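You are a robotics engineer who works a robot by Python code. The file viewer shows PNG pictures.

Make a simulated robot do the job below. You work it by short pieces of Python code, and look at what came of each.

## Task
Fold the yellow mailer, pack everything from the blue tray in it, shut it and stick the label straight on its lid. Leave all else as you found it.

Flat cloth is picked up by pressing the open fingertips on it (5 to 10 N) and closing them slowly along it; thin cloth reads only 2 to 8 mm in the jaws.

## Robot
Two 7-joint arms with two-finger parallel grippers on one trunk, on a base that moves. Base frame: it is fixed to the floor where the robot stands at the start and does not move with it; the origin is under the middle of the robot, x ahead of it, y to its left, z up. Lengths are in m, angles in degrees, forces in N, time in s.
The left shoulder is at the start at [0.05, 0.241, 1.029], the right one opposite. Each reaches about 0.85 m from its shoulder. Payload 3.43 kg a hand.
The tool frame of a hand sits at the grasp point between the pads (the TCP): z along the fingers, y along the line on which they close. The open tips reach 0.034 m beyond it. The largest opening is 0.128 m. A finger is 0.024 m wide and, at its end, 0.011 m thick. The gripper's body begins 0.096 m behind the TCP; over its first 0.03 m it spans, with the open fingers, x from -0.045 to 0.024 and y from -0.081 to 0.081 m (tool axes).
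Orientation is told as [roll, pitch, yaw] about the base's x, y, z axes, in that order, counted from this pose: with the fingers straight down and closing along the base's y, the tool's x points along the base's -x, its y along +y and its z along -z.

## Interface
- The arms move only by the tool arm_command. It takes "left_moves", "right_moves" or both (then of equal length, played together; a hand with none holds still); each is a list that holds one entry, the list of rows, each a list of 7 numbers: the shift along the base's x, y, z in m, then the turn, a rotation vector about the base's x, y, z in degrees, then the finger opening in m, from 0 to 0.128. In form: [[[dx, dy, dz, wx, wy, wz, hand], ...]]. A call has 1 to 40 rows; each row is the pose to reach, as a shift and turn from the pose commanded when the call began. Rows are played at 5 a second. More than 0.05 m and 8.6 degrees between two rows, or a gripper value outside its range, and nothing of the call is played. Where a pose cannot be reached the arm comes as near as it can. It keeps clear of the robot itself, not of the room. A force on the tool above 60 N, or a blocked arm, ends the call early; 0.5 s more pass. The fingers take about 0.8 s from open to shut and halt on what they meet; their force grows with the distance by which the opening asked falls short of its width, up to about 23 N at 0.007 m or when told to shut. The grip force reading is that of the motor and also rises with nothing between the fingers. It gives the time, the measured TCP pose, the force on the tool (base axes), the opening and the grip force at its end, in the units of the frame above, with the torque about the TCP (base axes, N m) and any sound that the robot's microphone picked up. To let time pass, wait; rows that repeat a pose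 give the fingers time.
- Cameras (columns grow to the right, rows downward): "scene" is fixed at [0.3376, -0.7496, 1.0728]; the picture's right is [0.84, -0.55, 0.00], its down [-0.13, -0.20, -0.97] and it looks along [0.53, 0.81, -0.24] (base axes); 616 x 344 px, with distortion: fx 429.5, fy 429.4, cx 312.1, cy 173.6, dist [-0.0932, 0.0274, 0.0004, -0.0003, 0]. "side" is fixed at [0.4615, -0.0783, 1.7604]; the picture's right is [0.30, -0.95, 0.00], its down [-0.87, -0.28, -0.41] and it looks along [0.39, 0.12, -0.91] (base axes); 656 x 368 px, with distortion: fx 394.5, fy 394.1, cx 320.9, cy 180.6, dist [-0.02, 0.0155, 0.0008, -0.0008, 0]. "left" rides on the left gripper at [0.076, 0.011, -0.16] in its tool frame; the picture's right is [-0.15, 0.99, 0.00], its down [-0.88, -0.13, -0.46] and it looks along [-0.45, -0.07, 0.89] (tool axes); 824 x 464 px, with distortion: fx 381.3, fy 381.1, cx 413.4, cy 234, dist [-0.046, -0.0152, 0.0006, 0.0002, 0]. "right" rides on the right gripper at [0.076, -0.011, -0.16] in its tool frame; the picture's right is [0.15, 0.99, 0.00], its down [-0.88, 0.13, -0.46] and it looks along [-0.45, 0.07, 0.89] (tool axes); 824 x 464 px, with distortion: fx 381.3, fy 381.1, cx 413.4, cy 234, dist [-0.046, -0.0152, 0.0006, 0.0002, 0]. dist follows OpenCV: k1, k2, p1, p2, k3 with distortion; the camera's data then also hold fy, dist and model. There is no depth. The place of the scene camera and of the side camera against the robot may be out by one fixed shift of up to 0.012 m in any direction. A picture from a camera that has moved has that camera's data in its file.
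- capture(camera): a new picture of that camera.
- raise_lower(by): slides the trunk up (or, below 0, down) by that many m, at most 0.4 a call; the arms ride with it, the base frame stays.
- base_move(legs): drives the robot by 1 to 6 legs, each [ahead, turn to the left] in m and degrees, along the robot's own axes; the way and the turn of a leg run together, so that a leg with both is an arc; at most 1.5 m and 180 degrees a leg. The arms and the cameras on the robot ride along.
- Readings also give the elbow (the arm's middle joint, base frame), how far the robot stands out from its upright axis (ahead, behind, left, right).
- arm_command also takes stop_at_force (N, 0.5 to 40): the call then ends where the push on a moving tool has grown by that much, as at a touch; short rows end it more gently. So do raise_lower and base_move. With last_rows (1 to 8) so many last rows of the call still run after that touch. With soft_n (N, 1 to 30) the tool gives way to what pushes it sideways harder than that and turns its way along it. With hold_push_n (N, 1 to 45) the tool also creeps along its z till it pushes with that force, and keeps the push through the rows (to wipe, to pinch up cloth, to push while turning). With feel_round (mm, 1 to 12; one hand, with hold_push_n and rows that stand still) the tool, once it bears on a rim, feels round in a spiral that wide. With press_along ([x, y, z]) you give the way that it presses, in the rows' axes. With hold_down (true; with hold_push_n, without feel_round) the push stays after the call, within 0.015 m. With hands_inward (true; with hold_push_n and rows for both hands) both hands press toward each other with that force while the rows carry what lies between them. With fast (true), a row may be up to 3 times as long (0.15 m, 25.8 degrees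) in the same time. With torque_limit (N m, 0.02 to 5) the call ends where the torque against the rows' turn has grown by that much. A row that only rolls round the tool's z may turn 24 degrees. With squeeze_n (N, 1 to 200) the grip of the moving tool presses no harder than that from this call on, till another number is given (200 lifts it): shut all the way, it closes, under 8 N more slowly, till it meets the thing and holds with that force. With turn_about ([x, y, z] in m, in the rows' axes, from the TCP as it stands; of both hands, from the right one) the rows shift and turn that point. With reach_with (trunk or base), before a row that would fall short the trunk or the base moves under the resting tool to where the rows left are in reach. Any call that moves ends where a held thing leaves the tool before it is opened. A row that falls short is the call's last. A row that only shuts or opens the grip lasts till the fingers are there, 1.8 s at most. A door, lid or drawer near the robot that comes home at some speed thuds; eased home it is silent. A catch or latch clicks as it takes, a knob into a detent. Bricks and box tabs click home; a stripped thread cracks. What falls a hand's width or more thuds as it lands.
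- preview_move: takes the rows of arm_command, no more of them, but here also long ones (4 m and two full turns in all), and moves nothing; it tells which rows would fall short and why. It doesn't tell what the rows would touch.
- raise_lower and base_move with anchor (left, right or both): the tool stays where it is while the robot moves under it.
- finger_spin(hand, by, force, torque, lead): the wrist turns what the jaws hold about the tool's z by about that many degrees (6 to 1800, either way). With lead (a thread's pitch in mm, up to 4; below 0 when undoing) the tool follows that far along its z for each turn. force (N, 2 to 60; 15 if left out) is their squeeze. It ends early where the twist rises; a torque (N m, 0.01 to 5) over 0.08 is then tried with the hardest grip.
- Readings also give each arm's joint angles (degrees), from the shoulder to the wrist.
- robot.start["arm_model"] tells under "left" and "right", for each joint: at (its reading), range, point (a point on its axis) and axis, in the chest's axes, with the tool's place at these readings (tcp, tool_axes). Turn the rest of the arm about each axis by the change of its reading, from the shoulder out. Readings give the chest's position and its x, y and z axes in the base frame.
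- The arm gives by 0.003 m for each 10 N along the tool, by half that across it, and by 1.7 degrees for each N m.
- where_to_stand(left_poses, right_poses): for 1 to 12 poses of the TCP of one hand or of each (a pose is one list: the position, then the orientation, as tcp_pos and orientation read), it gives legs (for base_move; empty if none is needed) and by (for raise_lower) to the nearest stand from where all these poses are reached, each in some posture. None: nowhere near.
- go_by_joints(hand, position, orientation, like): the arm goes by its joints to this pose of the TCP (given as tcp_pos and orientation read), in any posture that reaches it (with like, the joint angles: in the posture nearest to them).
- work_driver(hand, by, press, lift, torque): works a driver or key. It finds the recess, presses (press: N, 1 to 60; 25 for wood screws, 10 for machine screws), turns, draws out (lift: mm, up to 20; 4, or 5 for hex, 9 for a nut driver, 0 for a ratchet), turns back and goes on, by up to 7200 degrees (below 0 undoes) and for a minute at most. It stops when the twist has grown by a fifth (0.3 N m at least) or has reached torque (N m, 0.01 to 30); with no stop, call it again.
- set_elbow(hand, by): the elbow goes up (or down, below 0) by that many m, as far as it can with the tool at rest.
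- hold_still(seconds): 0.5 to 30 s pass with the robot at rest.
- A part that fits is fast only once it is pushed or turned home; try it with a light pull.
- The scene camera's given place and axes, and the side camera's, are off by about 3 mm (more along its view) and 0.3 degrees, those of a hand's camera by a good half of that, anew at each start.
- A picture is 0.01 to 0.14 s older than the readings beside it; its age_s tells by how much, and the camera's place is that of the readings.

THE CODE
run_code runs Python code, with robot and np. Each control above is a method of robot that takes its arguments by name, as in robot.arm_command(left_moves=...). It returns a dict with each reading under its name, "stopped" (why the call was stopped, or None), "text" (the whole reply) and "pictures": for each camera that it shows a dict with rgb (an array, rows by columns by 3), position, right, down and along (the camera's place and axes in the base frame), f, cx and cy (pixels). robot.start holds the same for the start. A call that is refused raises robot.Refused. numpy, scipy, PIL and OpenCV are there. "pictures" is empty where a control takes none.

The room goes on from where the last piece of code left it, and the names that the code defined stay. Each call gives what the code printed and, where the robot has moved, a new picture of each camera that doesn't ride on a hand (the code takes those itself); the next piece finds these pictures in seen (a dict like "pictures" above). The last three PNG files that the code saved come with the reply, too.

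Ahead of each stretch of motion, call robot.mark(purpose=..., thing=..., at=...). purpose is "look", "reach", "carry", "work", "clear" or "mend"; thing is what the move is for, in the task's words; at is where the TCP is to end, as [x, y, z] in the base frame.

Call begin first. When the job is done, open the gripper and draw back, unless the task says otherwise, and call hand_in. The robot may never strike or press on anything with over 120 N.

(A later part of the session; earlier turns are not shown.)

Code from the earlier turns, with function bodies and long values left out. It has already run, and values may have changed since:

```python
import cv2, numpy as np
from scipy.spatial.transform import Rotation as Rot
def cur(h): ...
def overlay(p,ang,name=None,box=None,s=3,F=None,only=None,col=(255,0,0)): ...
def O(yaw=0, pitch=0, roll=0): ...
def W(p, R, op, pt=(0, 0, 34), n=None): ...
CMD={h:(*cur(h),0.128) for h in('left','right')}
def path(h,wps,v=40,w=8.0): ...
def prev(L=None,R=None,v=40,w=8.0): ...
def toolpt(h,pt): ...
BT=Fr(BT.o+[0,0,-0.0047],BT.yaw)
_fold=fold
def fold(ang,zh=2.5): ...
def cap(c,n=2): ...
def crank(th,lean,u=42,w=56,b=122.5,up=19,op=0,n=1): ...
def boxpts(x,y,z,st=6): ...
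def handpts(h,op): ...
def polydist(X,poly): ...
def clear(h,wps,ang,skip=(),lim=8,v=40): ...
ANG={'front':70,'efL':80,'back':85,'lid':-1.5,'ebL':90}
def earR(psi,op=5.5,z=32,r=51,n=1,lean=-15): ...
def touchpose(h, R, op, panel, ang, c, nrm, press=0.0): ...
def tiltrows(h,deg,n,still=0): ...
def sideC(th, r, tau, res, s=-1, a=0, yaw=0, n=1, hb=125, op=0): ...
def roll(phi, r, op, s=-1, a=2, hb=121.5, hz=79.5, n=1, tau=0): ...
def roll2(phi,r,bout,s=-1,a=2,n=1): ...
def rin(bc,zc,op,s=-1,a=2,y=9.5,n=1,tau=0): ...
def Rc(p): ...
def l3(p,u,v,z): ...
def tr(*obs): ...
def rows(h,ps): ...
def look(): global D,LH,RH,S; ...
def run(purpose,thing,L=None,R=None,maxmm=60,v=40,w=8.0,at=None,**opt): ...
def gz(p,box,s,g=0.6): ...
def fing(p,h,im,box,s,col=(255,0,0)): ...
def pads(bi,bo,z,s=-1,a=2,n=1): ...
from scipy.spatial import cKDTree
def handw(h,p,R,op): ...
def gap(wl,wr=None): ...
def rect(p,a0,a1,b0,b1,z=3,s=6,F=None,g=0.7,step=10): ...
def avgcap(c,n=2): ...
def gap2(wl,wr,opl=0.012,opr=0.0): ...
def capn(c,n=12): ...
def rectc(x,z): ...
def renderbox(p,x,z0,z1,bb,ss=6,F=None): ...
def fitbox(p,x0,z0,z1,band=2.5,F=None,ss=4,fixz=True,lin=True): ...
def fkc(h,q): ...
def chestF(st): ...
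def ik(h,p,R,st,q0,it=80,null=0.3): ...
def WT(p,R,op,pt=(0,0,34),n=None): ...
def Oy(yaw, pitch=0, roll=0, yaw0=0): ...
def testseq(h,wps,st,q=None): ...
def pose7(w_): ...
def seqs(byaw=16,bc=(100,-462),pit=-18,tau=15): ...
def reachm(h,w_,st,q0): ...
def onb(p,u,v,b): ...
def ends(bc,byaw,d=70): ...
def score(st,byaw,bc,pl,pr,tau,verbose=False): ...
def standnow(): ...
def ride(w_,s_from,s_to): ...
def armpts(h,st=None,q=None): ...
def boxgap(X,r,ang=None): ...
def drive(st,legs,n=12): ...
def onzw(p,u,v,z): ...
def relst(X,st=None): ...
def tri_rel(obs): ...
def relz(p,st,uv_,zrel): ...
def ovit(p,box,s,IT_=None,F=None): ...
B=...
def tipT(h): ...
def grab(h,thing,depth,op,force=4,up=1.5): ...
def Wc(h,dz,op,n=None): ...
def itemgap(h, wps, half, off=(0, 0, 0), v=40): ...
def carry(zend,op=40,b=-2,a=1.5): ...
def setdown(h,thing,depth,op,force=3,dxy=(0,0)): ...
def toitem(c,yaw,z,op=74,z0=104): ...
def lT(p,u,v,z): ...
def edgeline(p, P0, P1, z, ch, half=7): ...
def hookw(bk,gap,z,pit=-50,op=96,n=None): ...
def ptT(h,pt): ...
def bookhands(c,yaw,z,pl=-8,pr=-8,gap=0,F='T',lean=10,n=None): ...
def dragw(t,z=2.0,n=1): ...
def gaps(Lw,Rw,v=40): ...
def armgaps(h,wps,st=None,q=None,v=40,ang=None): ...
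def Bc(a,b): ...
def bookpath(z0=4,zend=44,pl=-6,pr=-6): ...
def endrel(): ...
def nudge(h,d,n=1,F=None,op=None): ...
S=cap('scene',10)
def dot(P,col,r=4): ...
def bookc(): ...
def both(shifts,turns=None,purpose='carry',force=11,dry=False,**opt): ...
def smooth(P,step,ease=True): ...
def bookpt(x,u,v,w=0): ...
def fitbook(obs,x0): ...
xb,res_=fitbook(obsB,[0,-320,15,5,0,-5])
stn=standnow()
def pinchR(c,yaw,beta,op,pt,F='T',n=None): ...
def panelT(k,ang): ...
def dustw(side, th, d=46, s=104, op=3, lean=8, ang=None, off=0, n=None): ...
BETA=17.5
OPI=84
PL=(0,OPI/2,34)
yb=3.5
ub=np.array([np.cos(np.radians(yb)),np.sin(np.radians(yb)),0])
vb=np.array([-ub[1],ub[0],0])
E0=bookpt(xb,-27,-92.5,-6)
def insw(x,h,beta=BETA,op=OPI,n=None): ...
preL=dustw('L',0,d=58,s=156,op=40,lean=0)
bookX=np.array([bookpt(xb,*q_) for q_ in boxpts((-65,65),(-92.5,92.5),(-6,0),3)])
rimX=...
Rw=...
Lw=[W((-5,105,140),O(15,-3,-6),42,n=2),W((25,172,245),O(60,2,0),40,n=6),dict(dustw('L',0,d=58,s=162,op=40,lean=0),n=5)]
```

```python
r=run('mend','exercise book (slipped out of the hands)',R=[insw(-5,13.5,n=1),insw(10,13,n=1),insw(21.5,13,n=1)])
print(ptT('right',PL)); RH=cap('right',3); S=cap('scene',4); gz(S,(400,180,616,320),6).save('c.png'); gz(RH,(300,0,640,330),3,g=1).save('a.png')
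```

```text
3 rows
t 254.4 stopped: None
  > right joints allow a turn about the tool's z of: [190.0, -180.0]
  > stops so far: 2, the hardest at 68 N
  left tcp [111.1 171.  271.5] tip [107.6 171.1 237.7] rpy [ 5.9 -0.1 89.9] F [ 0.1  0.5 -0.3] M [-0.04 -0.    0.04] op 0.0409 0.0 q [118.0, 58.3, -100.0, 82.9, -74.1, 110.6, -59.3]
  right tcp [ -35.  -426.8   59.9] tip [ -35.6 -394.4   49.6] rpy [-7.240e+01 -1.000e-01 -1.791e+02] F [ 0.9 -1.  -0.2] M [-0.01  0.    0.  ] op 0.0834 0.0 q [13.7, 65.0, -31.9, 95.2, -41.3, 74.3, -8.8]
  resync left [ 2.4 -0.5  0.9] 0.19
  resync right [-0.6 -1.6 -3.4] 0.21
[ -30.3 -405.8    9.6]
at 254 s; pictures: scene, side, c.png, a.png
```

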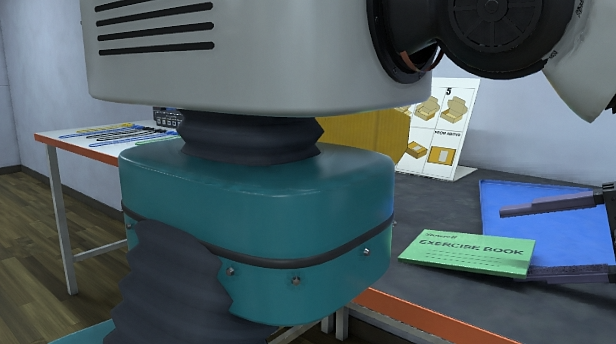

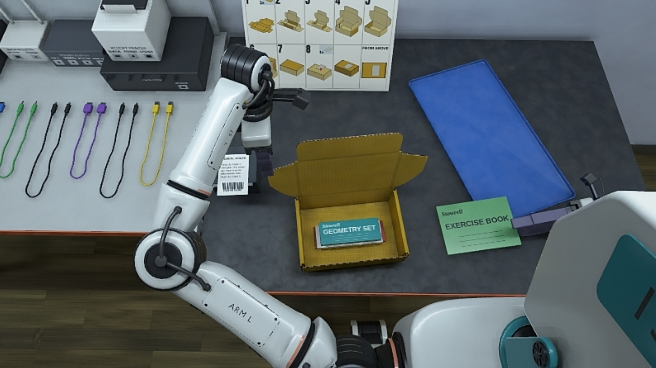

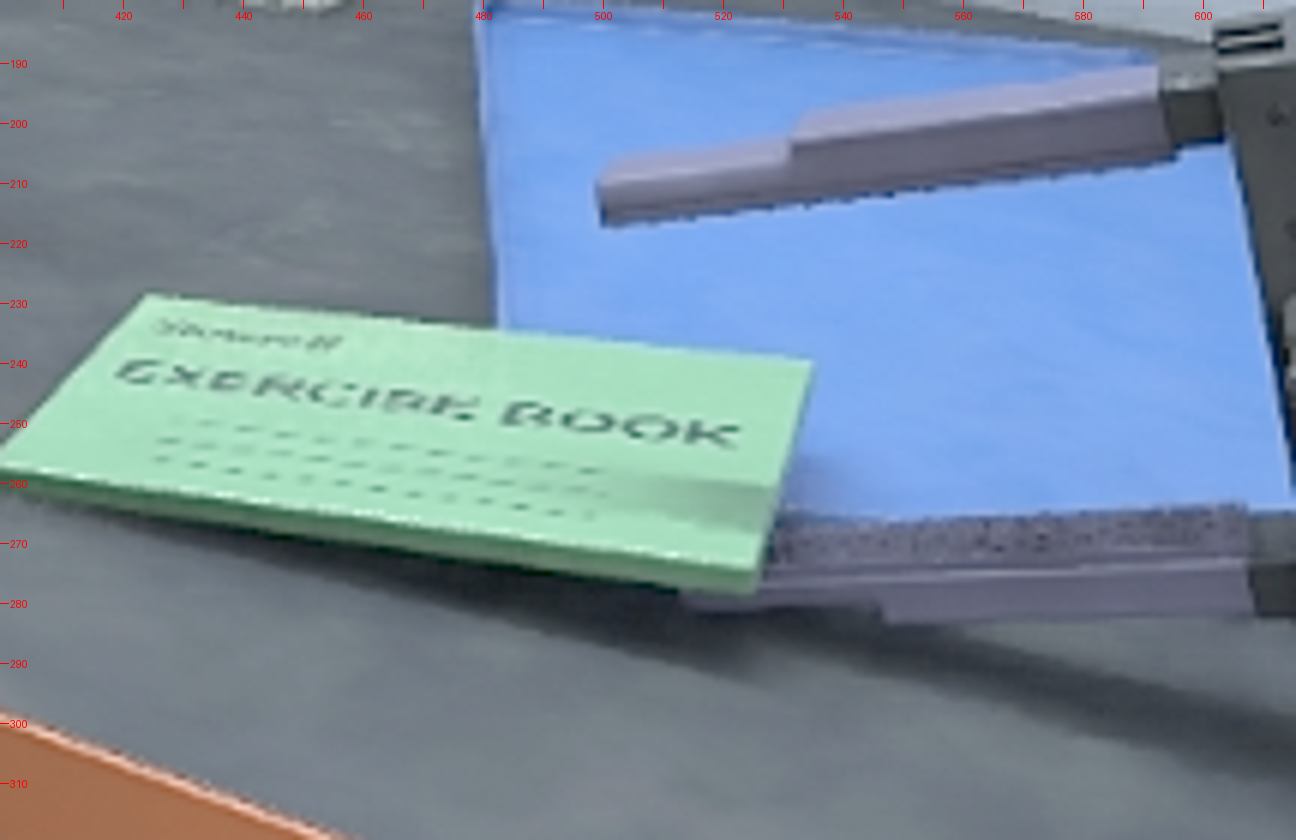

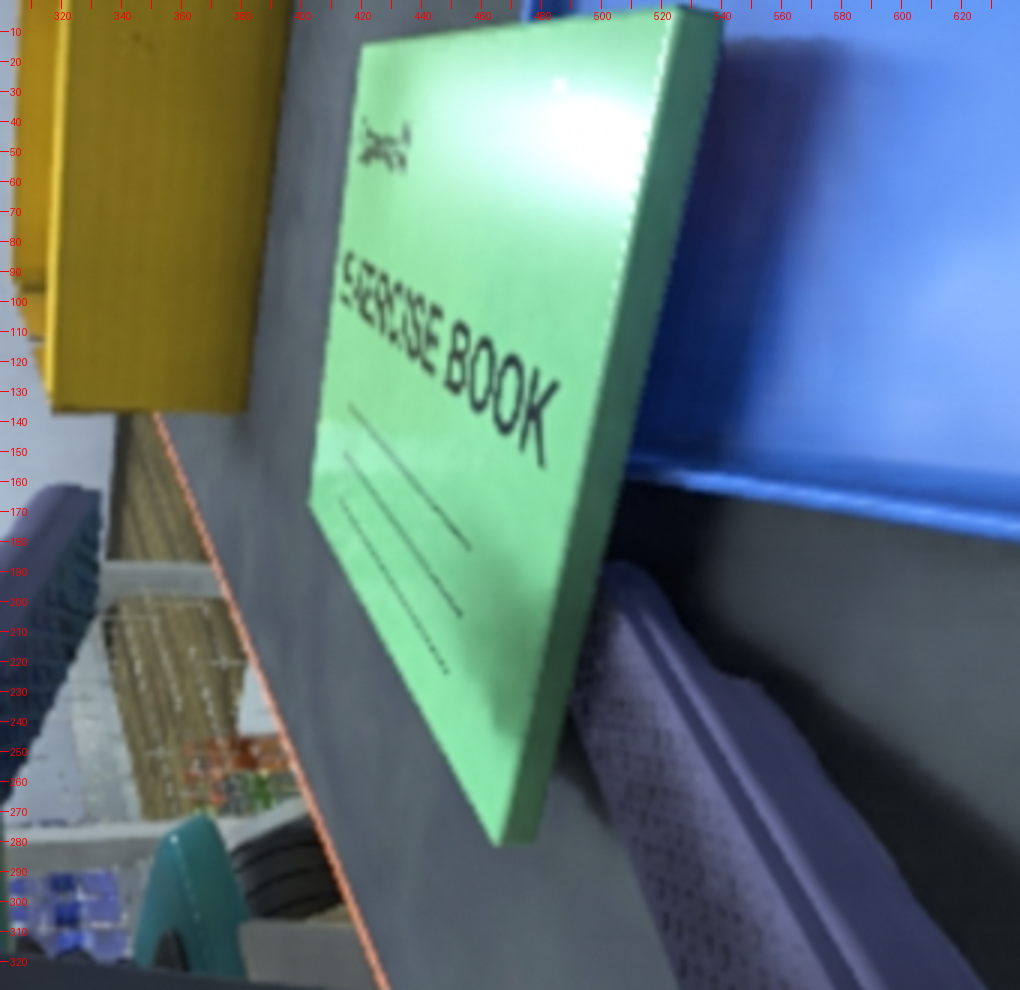

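```python
w1=nudge('right',vb*6+ub*2+[0,0,1]); w2=dict(w1,op=0.0,n=1)
r=run('mend','exercise book (slipped out of the hands)',R=[w1,w2])
RH=cap('right',3); S=cap('scene',4); D=cap('side',3); gz(S,(380,170,616,310),6).save('c.png'); gz(RH,(200,0,640,330),3,g=1).save('a.png')
```

```text
2 rows
t 255.9 stopped: None
  > right joints allow a turn about the tool's z of: [190.0, -180.0]
  > stops so far: 2, the hardest at 68 N
  left tcp [111.1 171.  271.4] tip [107.6 171.1 237.6] rpy [ 5.9 -0.1 89.9] F [-0.3  0.2 -0.4] M [-0.02  0.03  0.03] op 0.0409 0.2 q [118.0, 58.3, -100.0, 82.8, -74.1, 110.6, -59.3]
  right tcp [ -34.7 -421.    60.3] tip [ -35.1 -388.6   49.9] rpy [ -72.2    0.  -179.3] F [-0.1 -0.7  0.4] M [ 0.04 -0.02  0.03] op 0.0073 23.0 q [14.1, 64.6, -32.1, 96.0, -41.9, 73.3, -8.0]
at 256 s; pictures: scene, side, c.png, a.png
```

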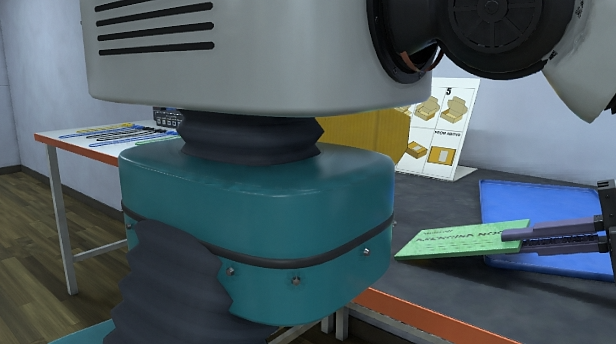

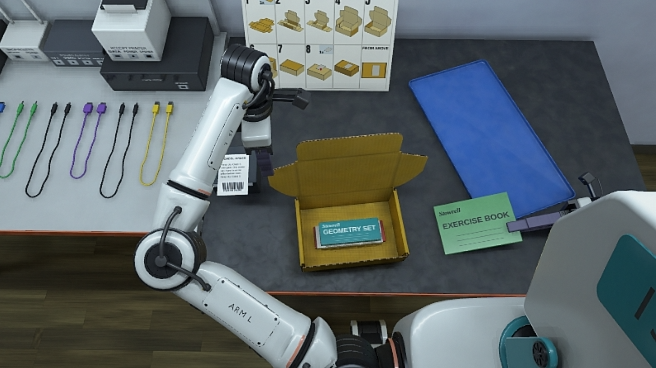

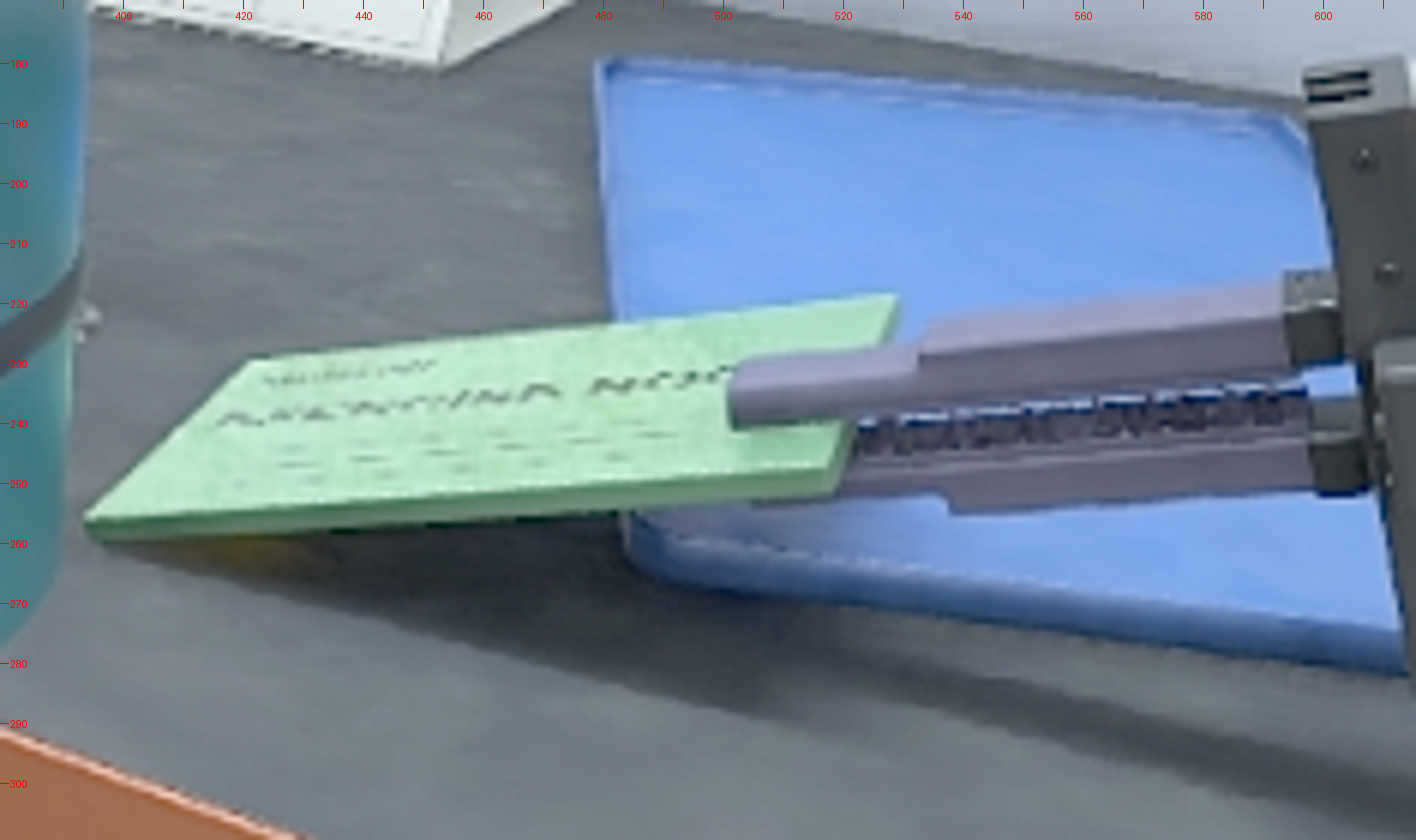

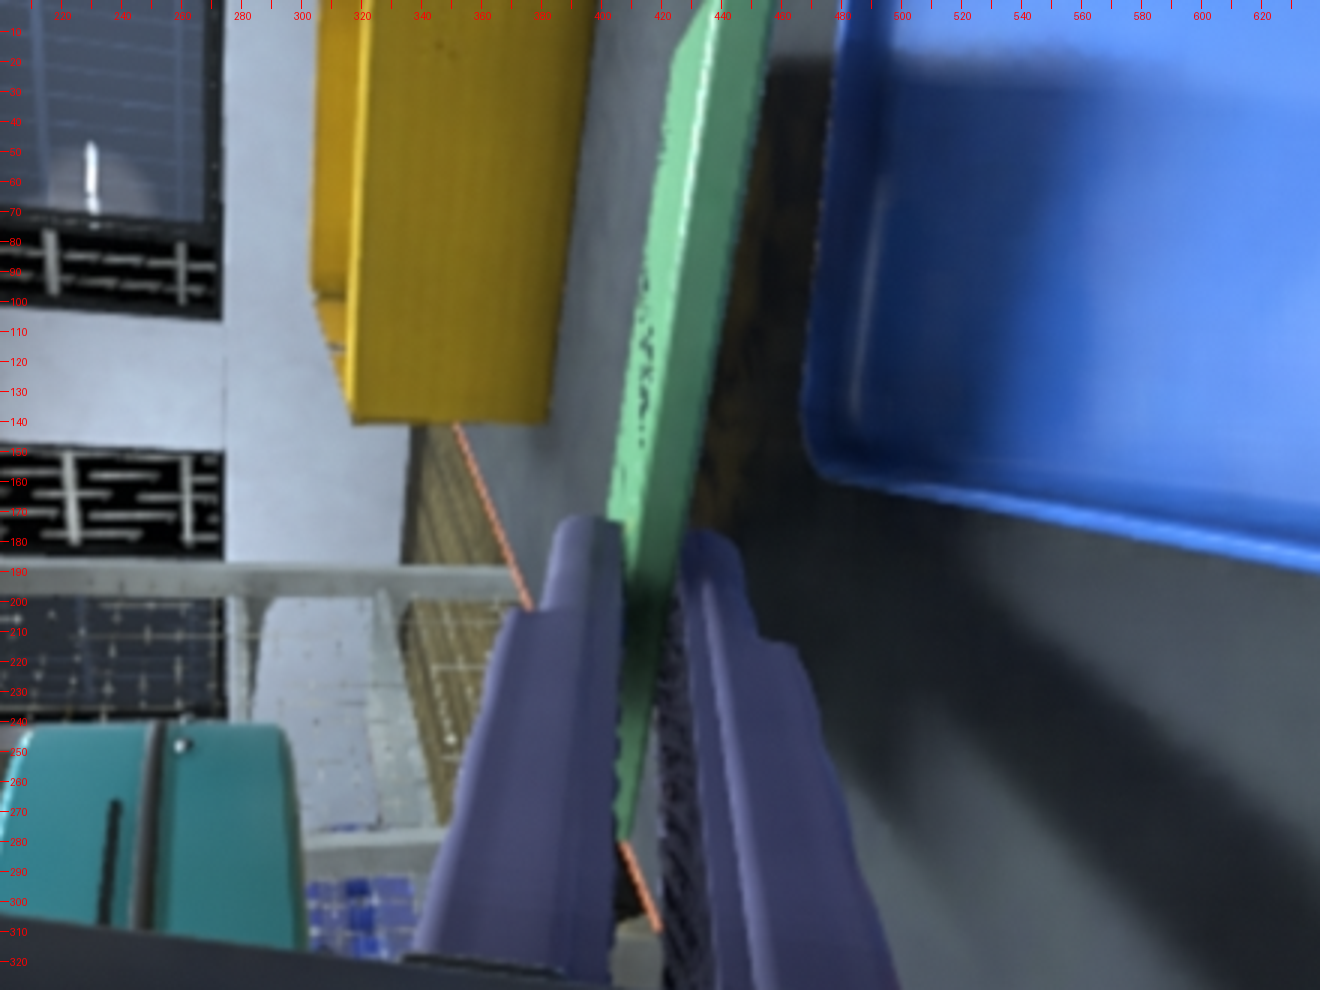

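```python
gz(D,(420,175,550,270),10,g=0.9).save('a.png')
obs2={'RL':[(S,420.5,229),(D,433.5,206.7)],'FL':[(S,393.3,255),(D,445.2,254.3)],'FR':[(S,518.5,247.3),(D,522,242)],'RR':[(S,529,218.3),(D,508,192.3)]}
x2,res_=fitbook(obs2,[-7,-325,33,3.5,0,-17]); print(x2.round(1),res_.tolist())
p,R=cur('right'); Cw=BT.w(bookpt(x2,0,0,-3.75)/1000); Ct=R.T@(Cw-p)*1000; Rb_=R.T@BT.R@Rot.from_euler('ZYX',x2[3:6],degrees=True).as_matrix()
print('book centre in tool',Ct.round(1)); print(Rb_.round(3))
```

```text
[ -11.2 -321.3   37.2    3.6   -0.4  -17. ] [[0.5, -0.3], [-0.2, 0.0], [-0.1, 0.1], [-0.2, 0.9], [-0.5, 0.1], [1.2, -0.3], [0.6, 0.0], [-1.0, -0.3]]
book centre in tool [23.5 -3.9 99.6]
[[ 1.     0.    -0.007]
 [-0.007 -0.015 -1.   ]
 [-0.001  1.    -0.015]]
at 256 s; pictures: a.png
```

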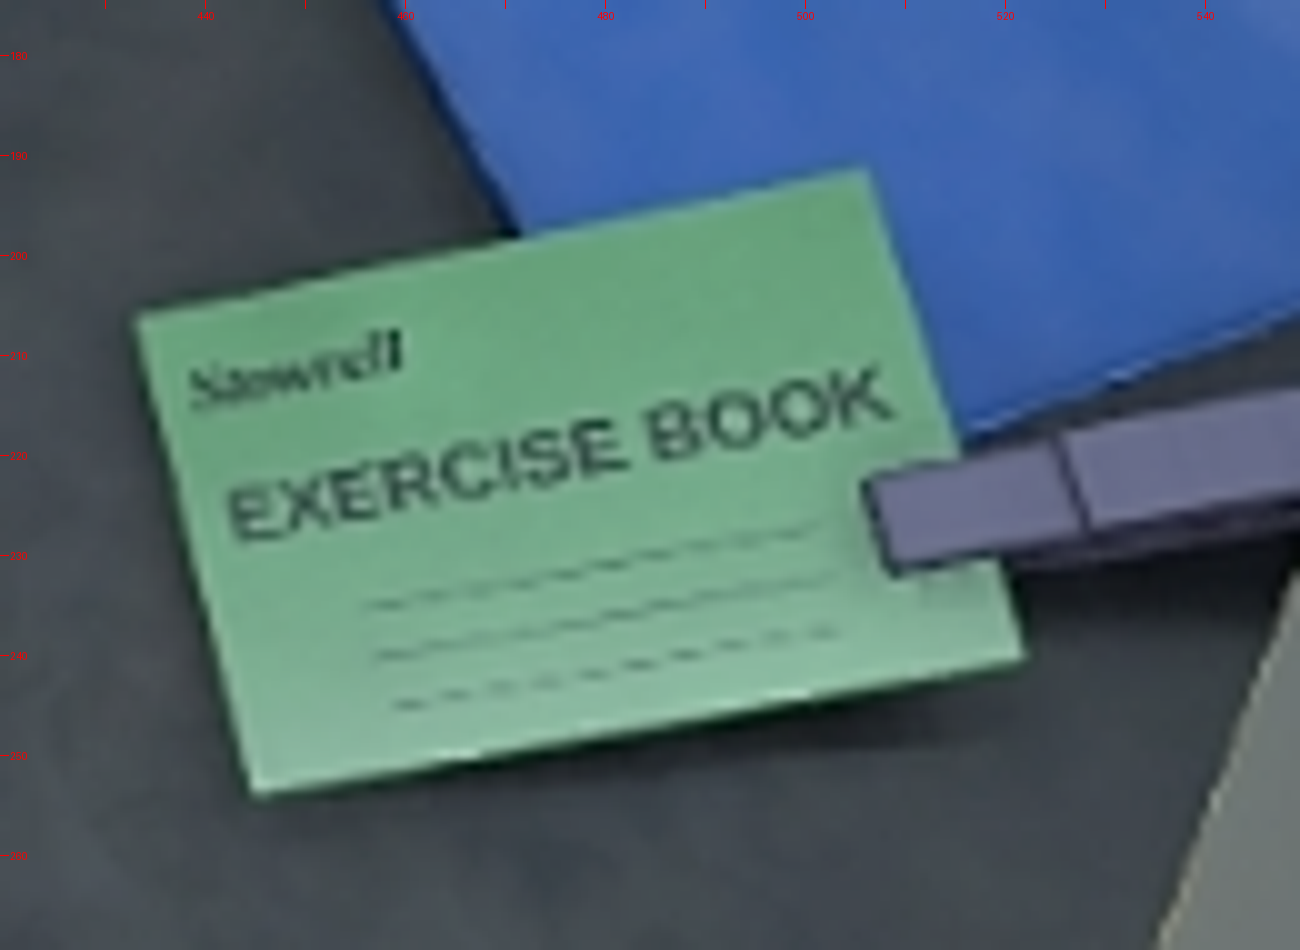

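```python
K=(25,3.75,174)
k0=toolpt('right',K); print(k0)
Pp=smooth([(*k0,17.8),(-14,-238,48,17.8),(-4,-175,102,17.8),(2,-70,102,18),(6,40,72,19.5),(7,74,47,19.5)],36)
Rw=[pinchR(p_[:3],0.3,p_[3],0,K,'B',n=1) for p_ in Pp]
bkT=boxpts((-40,90),(-3.75,3.75),(7.5,192.5),4); polys=fold(ANG,1.5)[0]; stackX=boxpts((-23,36),(-76,74),(26,38),3)
out=[]
for p,R,o in path('right',Rw):
    Xb=B.l(p+bkT@R.T/1000)*1000; d={k:polydist(Xb,pl).min() for k,pl in polys.items() if k!='floor'}; k=min(d,key=d.get); out.append((k,round(d[k]),round(cKDTree(stackX).query(Xb)[0].min())))
print(out); 
for w_ in Rw: w_['op']=0.0073
clear('right',Rw,ANG,lim=20)
for w_ in Rw: w_['op']=0.0
print(armgaps('right',Rw)); prev(R=Rw)
```

```text
[ -11.7 -256.2    3.5]
[('outR', 106, 157), ('outR', 96, 147), ('duR', 70, 131), ('duR', 39, 114), ('duR', 28, 92), ('inR', 20, 69), ('lid', 24, 58), ('lid', 22, 58), ('lid', 20, 51), ('back', 18, 39), ('back', 15, 26), ('back', 13, 13), ('back', 12, 8)]
 row 13 ['fing-brR 18', 'fing-inR 18']
[(387, 43), (387, 41), (387, 36), (373, 32), (343, 29), (309, 27), (274, 25), (241, 25), (207, 25), (175, 26), (147, 29), (130, 31), (122, 33)]
13 rows: every row is in reach
at 256 s; pictures: scene, side
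```

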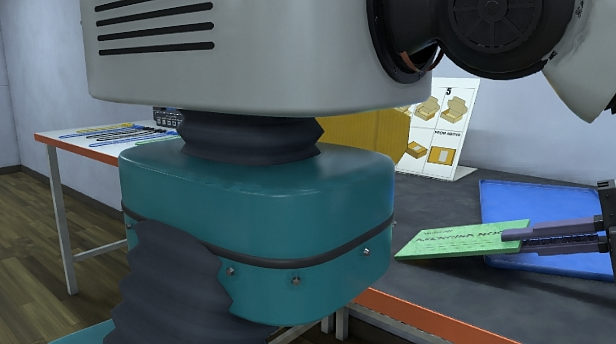

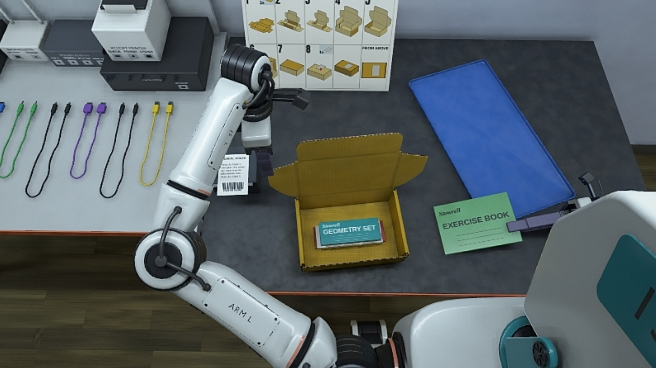

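```python
r=run('carry','exercise book',R=Rw,maxmm=400)
print(toolpt('right',K)); look(); gz(D,(280,170,470,290),7,g=0.8).save('a.png')
```

```text
13 rows
t 258.9 stopped: None
  > right joints allow a turn about the tool's z of: [120.0, -220.0]
  > stops so far: 2, the hardest at 68 N
  left tcp [111.2 171.  271.4] tip [107.7 171.  237.6] rpy [ 5.9 -0.1 89.9] F [-0.4  0.2 -0.2] M [ 0.    0.   -0.01] op 0.0409 0.1 q [118.1, 58.2, -100.0, 82.7, -74.1, 110.8, -59.4]
  right tcp [-18.1 -87.4 108.7] tip [-18.2 -55.3  97.3] rpy [-7.040e+01  1.000e-01 -1.798e+02] F [ 0.4  0.7 -1.4] M [-0.07  0.02 -0.01] op 0.0073 22.8 q [41.0, 27.7, -62.8, 111.4, -91.0, 42.3, 49.3]
[ 6.4 75.4 46.8]
at 259 s; pictures: scene, side, h.png, a.png
```

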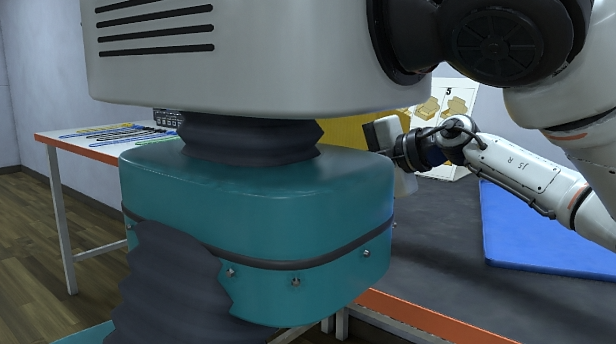

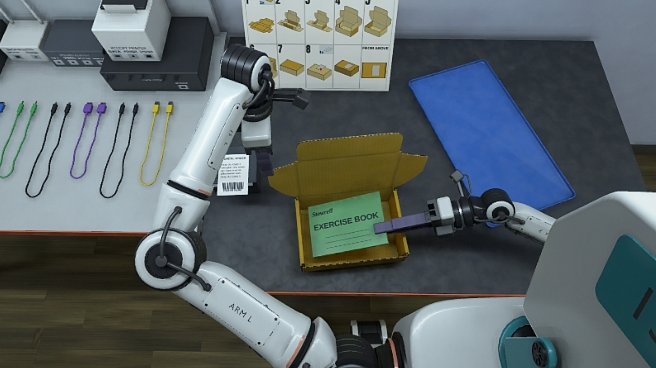

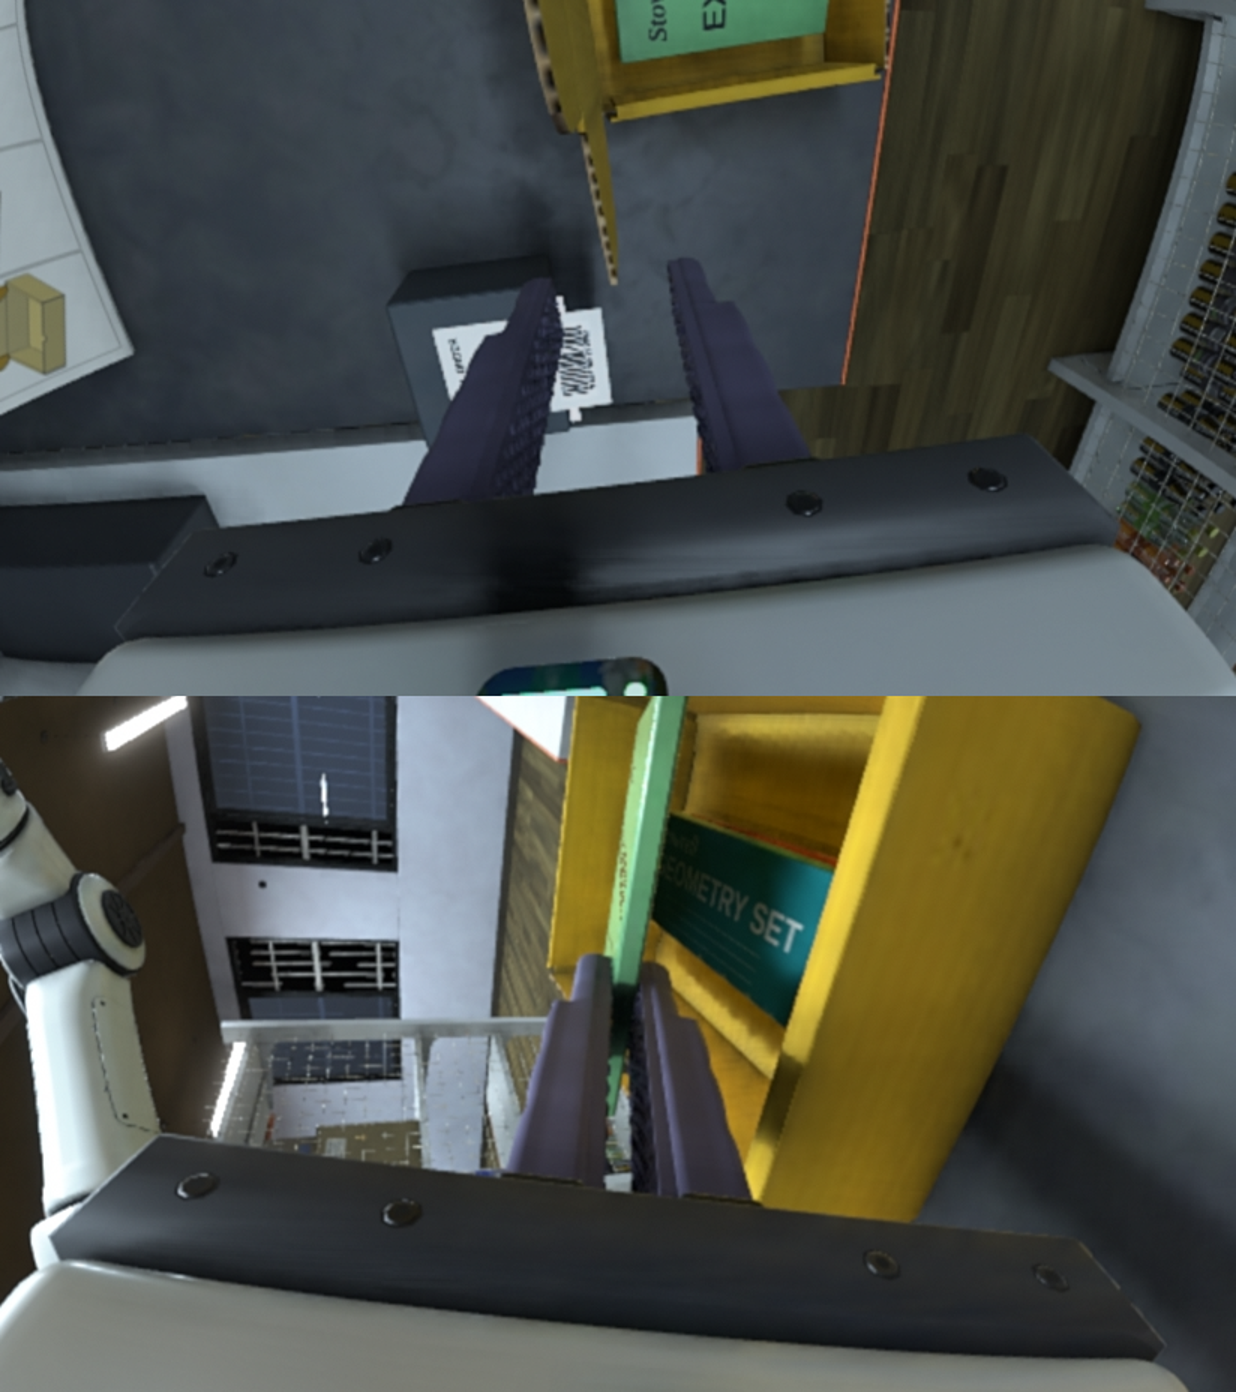

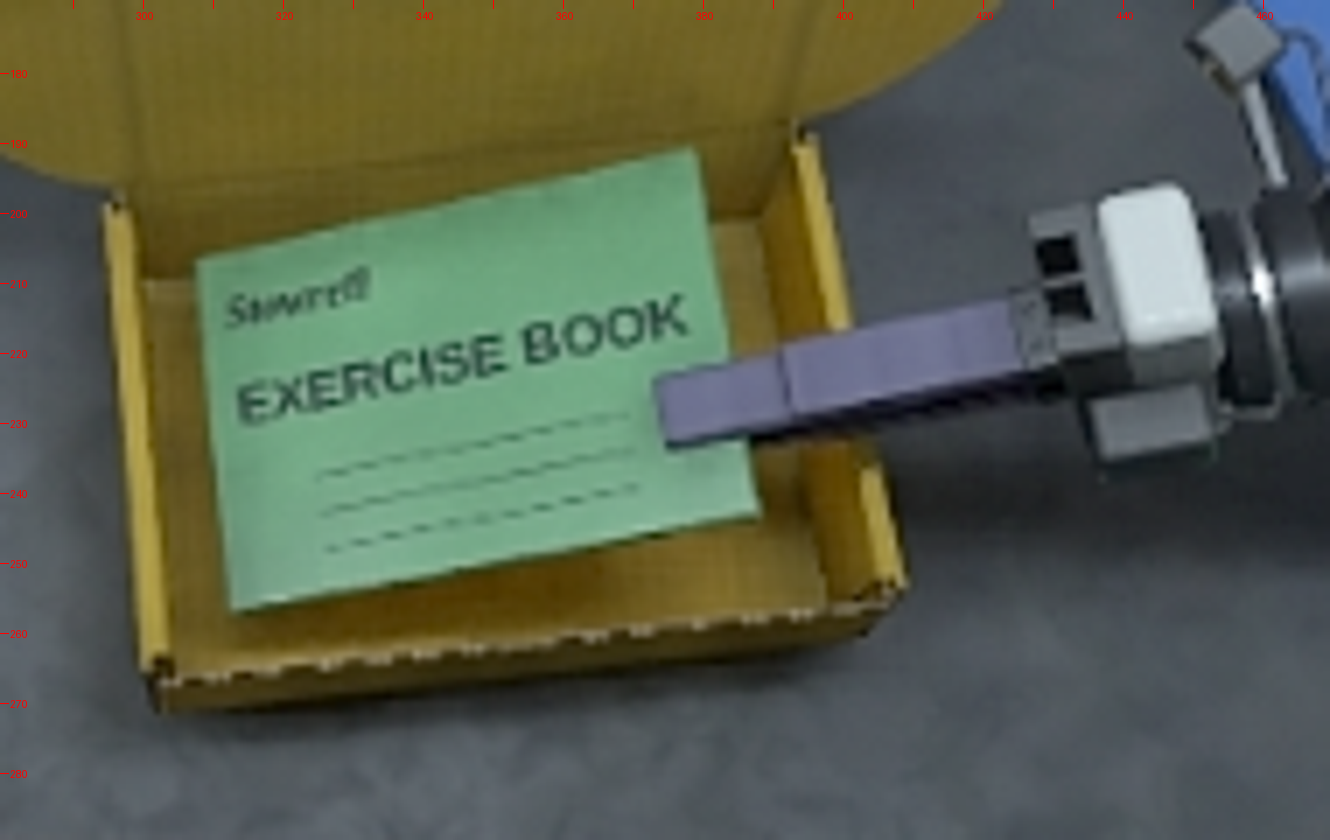

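```python
def offw(x,beta,al,op=15,dz=1.5,n=1):
    cb,cz=74-169.5*np.cos(np.radians(al)),38+169.5*np.sin(np.radians(al))
    return pinchR((-18,cb+x*np.cos(np.radians(beta)),cz+dz-x*np.sin(np.radians(beta))),0.3,beta,op,(0,op/2,34),'B',n=n)
w1=pinchR((7,71,39),0.3,19.5,0,K,'B',n=2); w2=dict(w1,op=0.015,n=1)
r=run('carry','exercise book',R=[w1,w2])
Rw=[offw(20,20.5,18.2),offw(13,25,17),offw(8,32,13.8,16),offw(3,40,12.3,17),offw(-8,47,13,18),offw(-25,54,16,20)]
clear('right',Rw,ANG,lim=6)
r=run('clear','exercise book',R=Rw,maxmm=80)
look(); gz(D,(280,170,470,290),7,g=0.8).save('a.png')
```

```text
3 rows
t 260.0 stopped: None
  > right joints allow a turn about the tool's z of: [120.0, -220.0]
  > stops so far: 2, the hardest at 68 N
  left tcp [111.2 171.1 271.4] tip [107.7 171.2 237.6] rpy [ 5.9 -0.1 89.9] F [-0.4  0.9 -0.2] M [ 0.02  0.02 -0.01] op 0.0409 0.0 q [118.1, 58.2, -100.0, 82.7, -74.1, 110.8, -59.4]
  right tcp [-18.2 -91.1 100.6] tip [-18.3 -59.1  89.2] rpy [ -70.4    0.2 -179.8] F [-0.6 -0.8 -1.2] M [ 0.01 -0.01  0.  ] op 0.0159 0.8 q [40.1, 28.2, -62.7, 110.6, -90.1, 42.2, 47.0]
 row 3 ['fing-brR 5', 'fing-inR 5']
 row 4 ['fing-brR 4', 'fing-inR 4']
6 rows
t 261.7 stopped: None
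  > right joints allow a turn about the tool's z of: [90.0, -250.0]
  > stops so far: 2, the hardest at 68 N
  left tcp [111.2 170.9 271.4] tip [107.7 171.  237.6] rpy [ 5.9 -0.1 89.9] F [ 0.2  0.1 -0.2] M [ 0.02 -0.01  0.  ] op 0.0409 0.0 q [118.1, 58.2, -100.0, 82.7, -74.1, 110.8, -59.4]
  right tcp [ -19.3 -114.5  142.5] tip [-19.  -94.7 114.9] rpy [-35.6   0.4 179.6] F [-0.1 -0.4  0. ] M [ 0.02 -0.02  0.  ] op 0.0208 0.0 q [68.0, 19.3, -68.5, 113.9, -100.8, 75.0, 83.6]
  resync right [-1.4  1.   2.7] 0.9
at 262 s; pictures: scene, side, h.png, a.png
```

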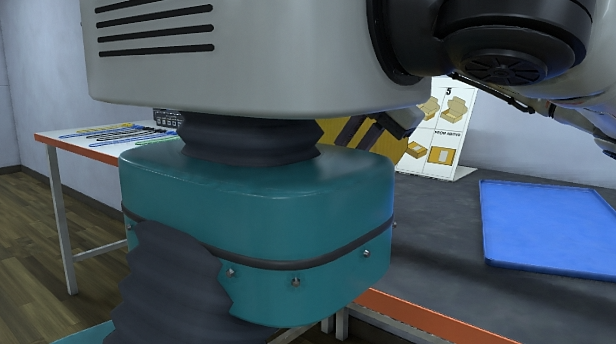

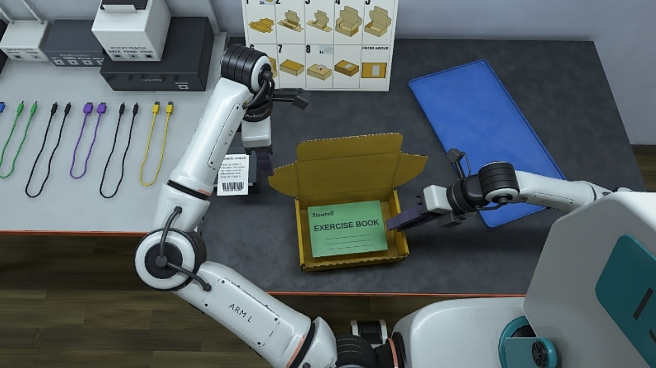

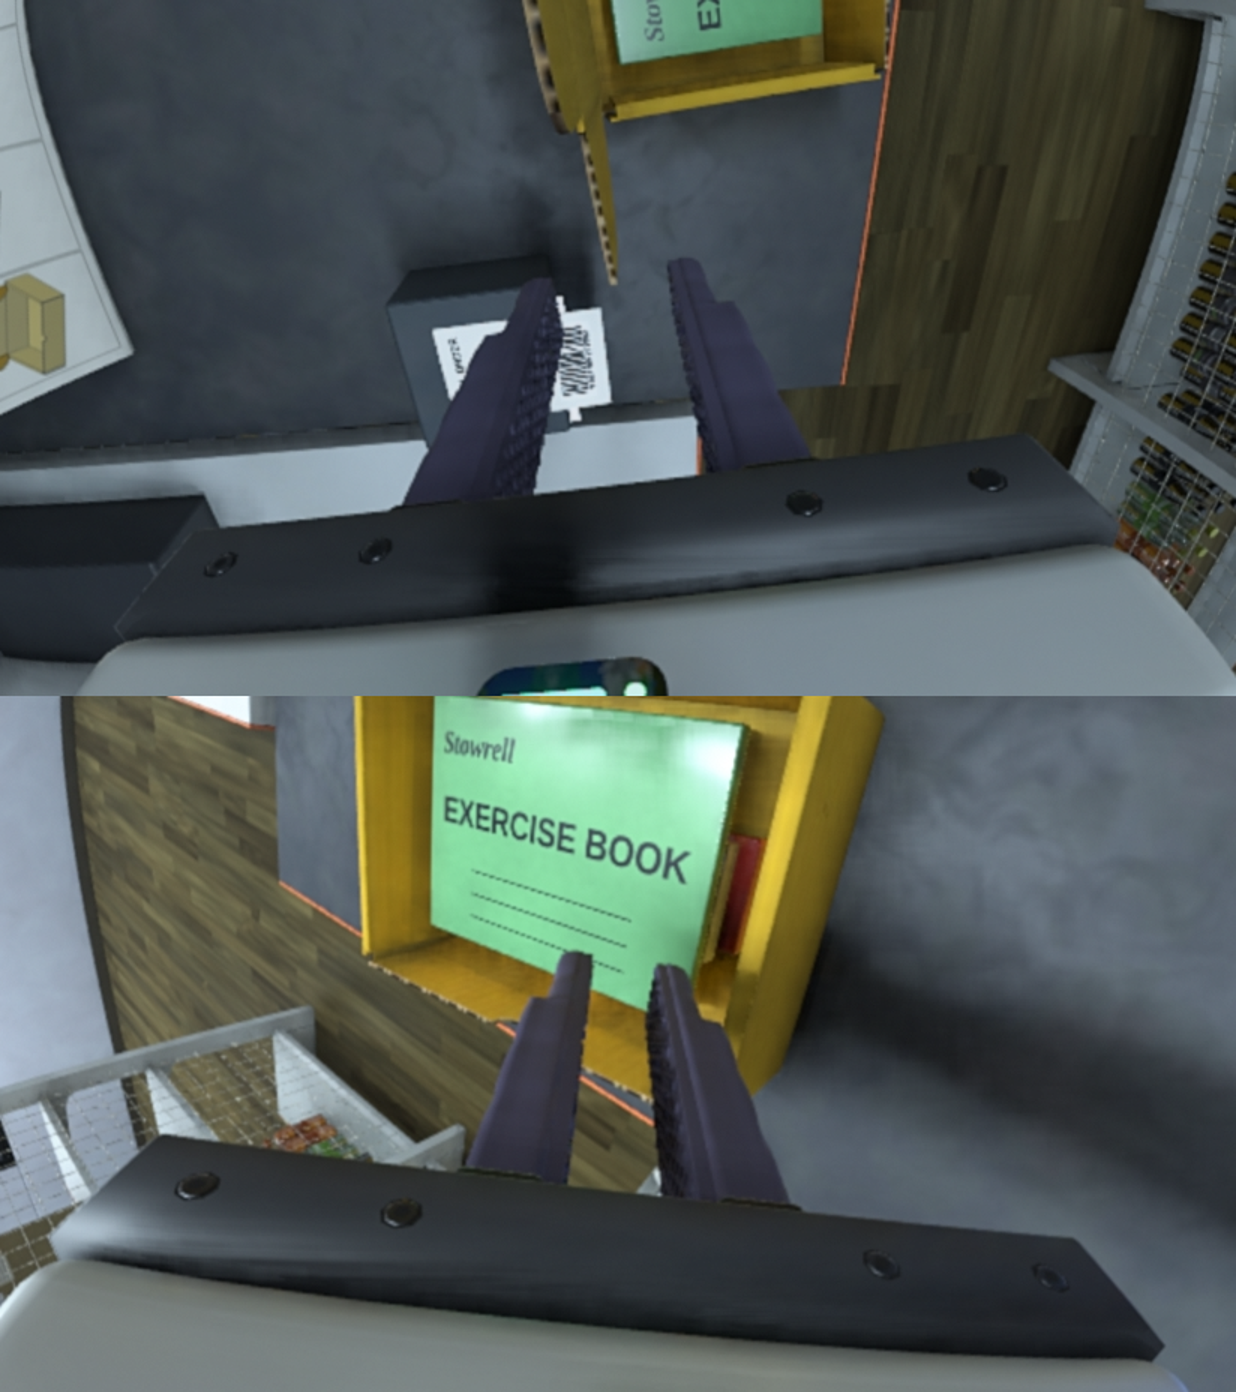

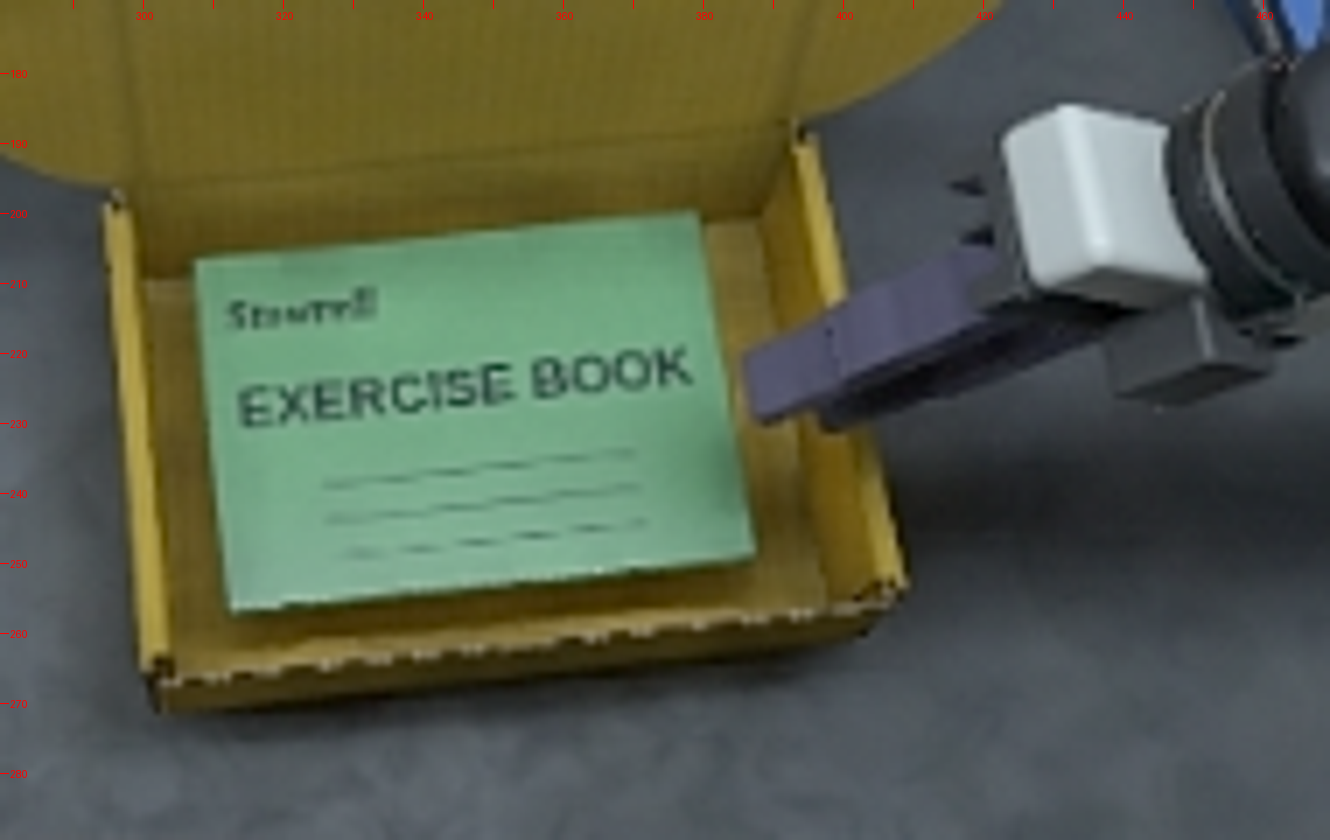

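```python
D=cap('side',6); LH=cap('left',6)
print('book',[l3(D,*uv_,45.5)[:2].tolist() for uv_ in((307,206.5),(312.2,257),(387.3,248.5),(378.8,199.5))],[l3(LH,*uv_,45.5)[:2].tolist() for uv_ in((413.5,42),(549,24))])
overlay(LH,ANG,'a.png',(320,0,620,260),4,only=('lid','tuck','duL','brL','back','front'))
preR=dustw('R',0,d=58,s=162,op=40,lean=0)
stn=standnow()
for dh in(0,8):
    stG=(stn[0],stn[1],stn[2]+dh,stn[3])
    Rw=[ride(w_,stG,stn) for w_ in [preR,dustw('R',0,58,108,0,0)]+[dustw('R',th,58,108,0,0,n=1) for th in(40,80,120,160)]]
    print(dh); 
    ps=[dict(w_) for w_ in Rw]; p0,R0_,o0=CMD['right']; rws=[]
    # long rows, with the turn unwrapped through the steps
    for w_ in ps: rws.append([*map(float,w_['p']-p0),*map(float,np.degrees(Rot.from_matrix(w_['R']@R0_.T).as_rotvec())),0.02])
    print(robot.preview_move(right_moves=[rws])['text'])
```

```text
book [[71.5, 96.6], [-58.6, 95.0], [-55.8, -88.0], [72.6, -87.6]] [[75.2, 94.4], [-53.9, 96.6]]
0
right hand would fall short: row 6 (row 6: the arm would meet the robot's body; short by 0.023 m and 23.0 degrees; no clear posture reaches the last pose from here; it does with the base 0.2 m ahead and 0.0 to the left; it does with the tool turned by [10.0, -11.0, -1.0] degrees about the base axes; with reach_with the robot looks for a place from which the rows are in reach)
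8
every row is in reach
at 262 s; pictures: scene, side, a.png
```

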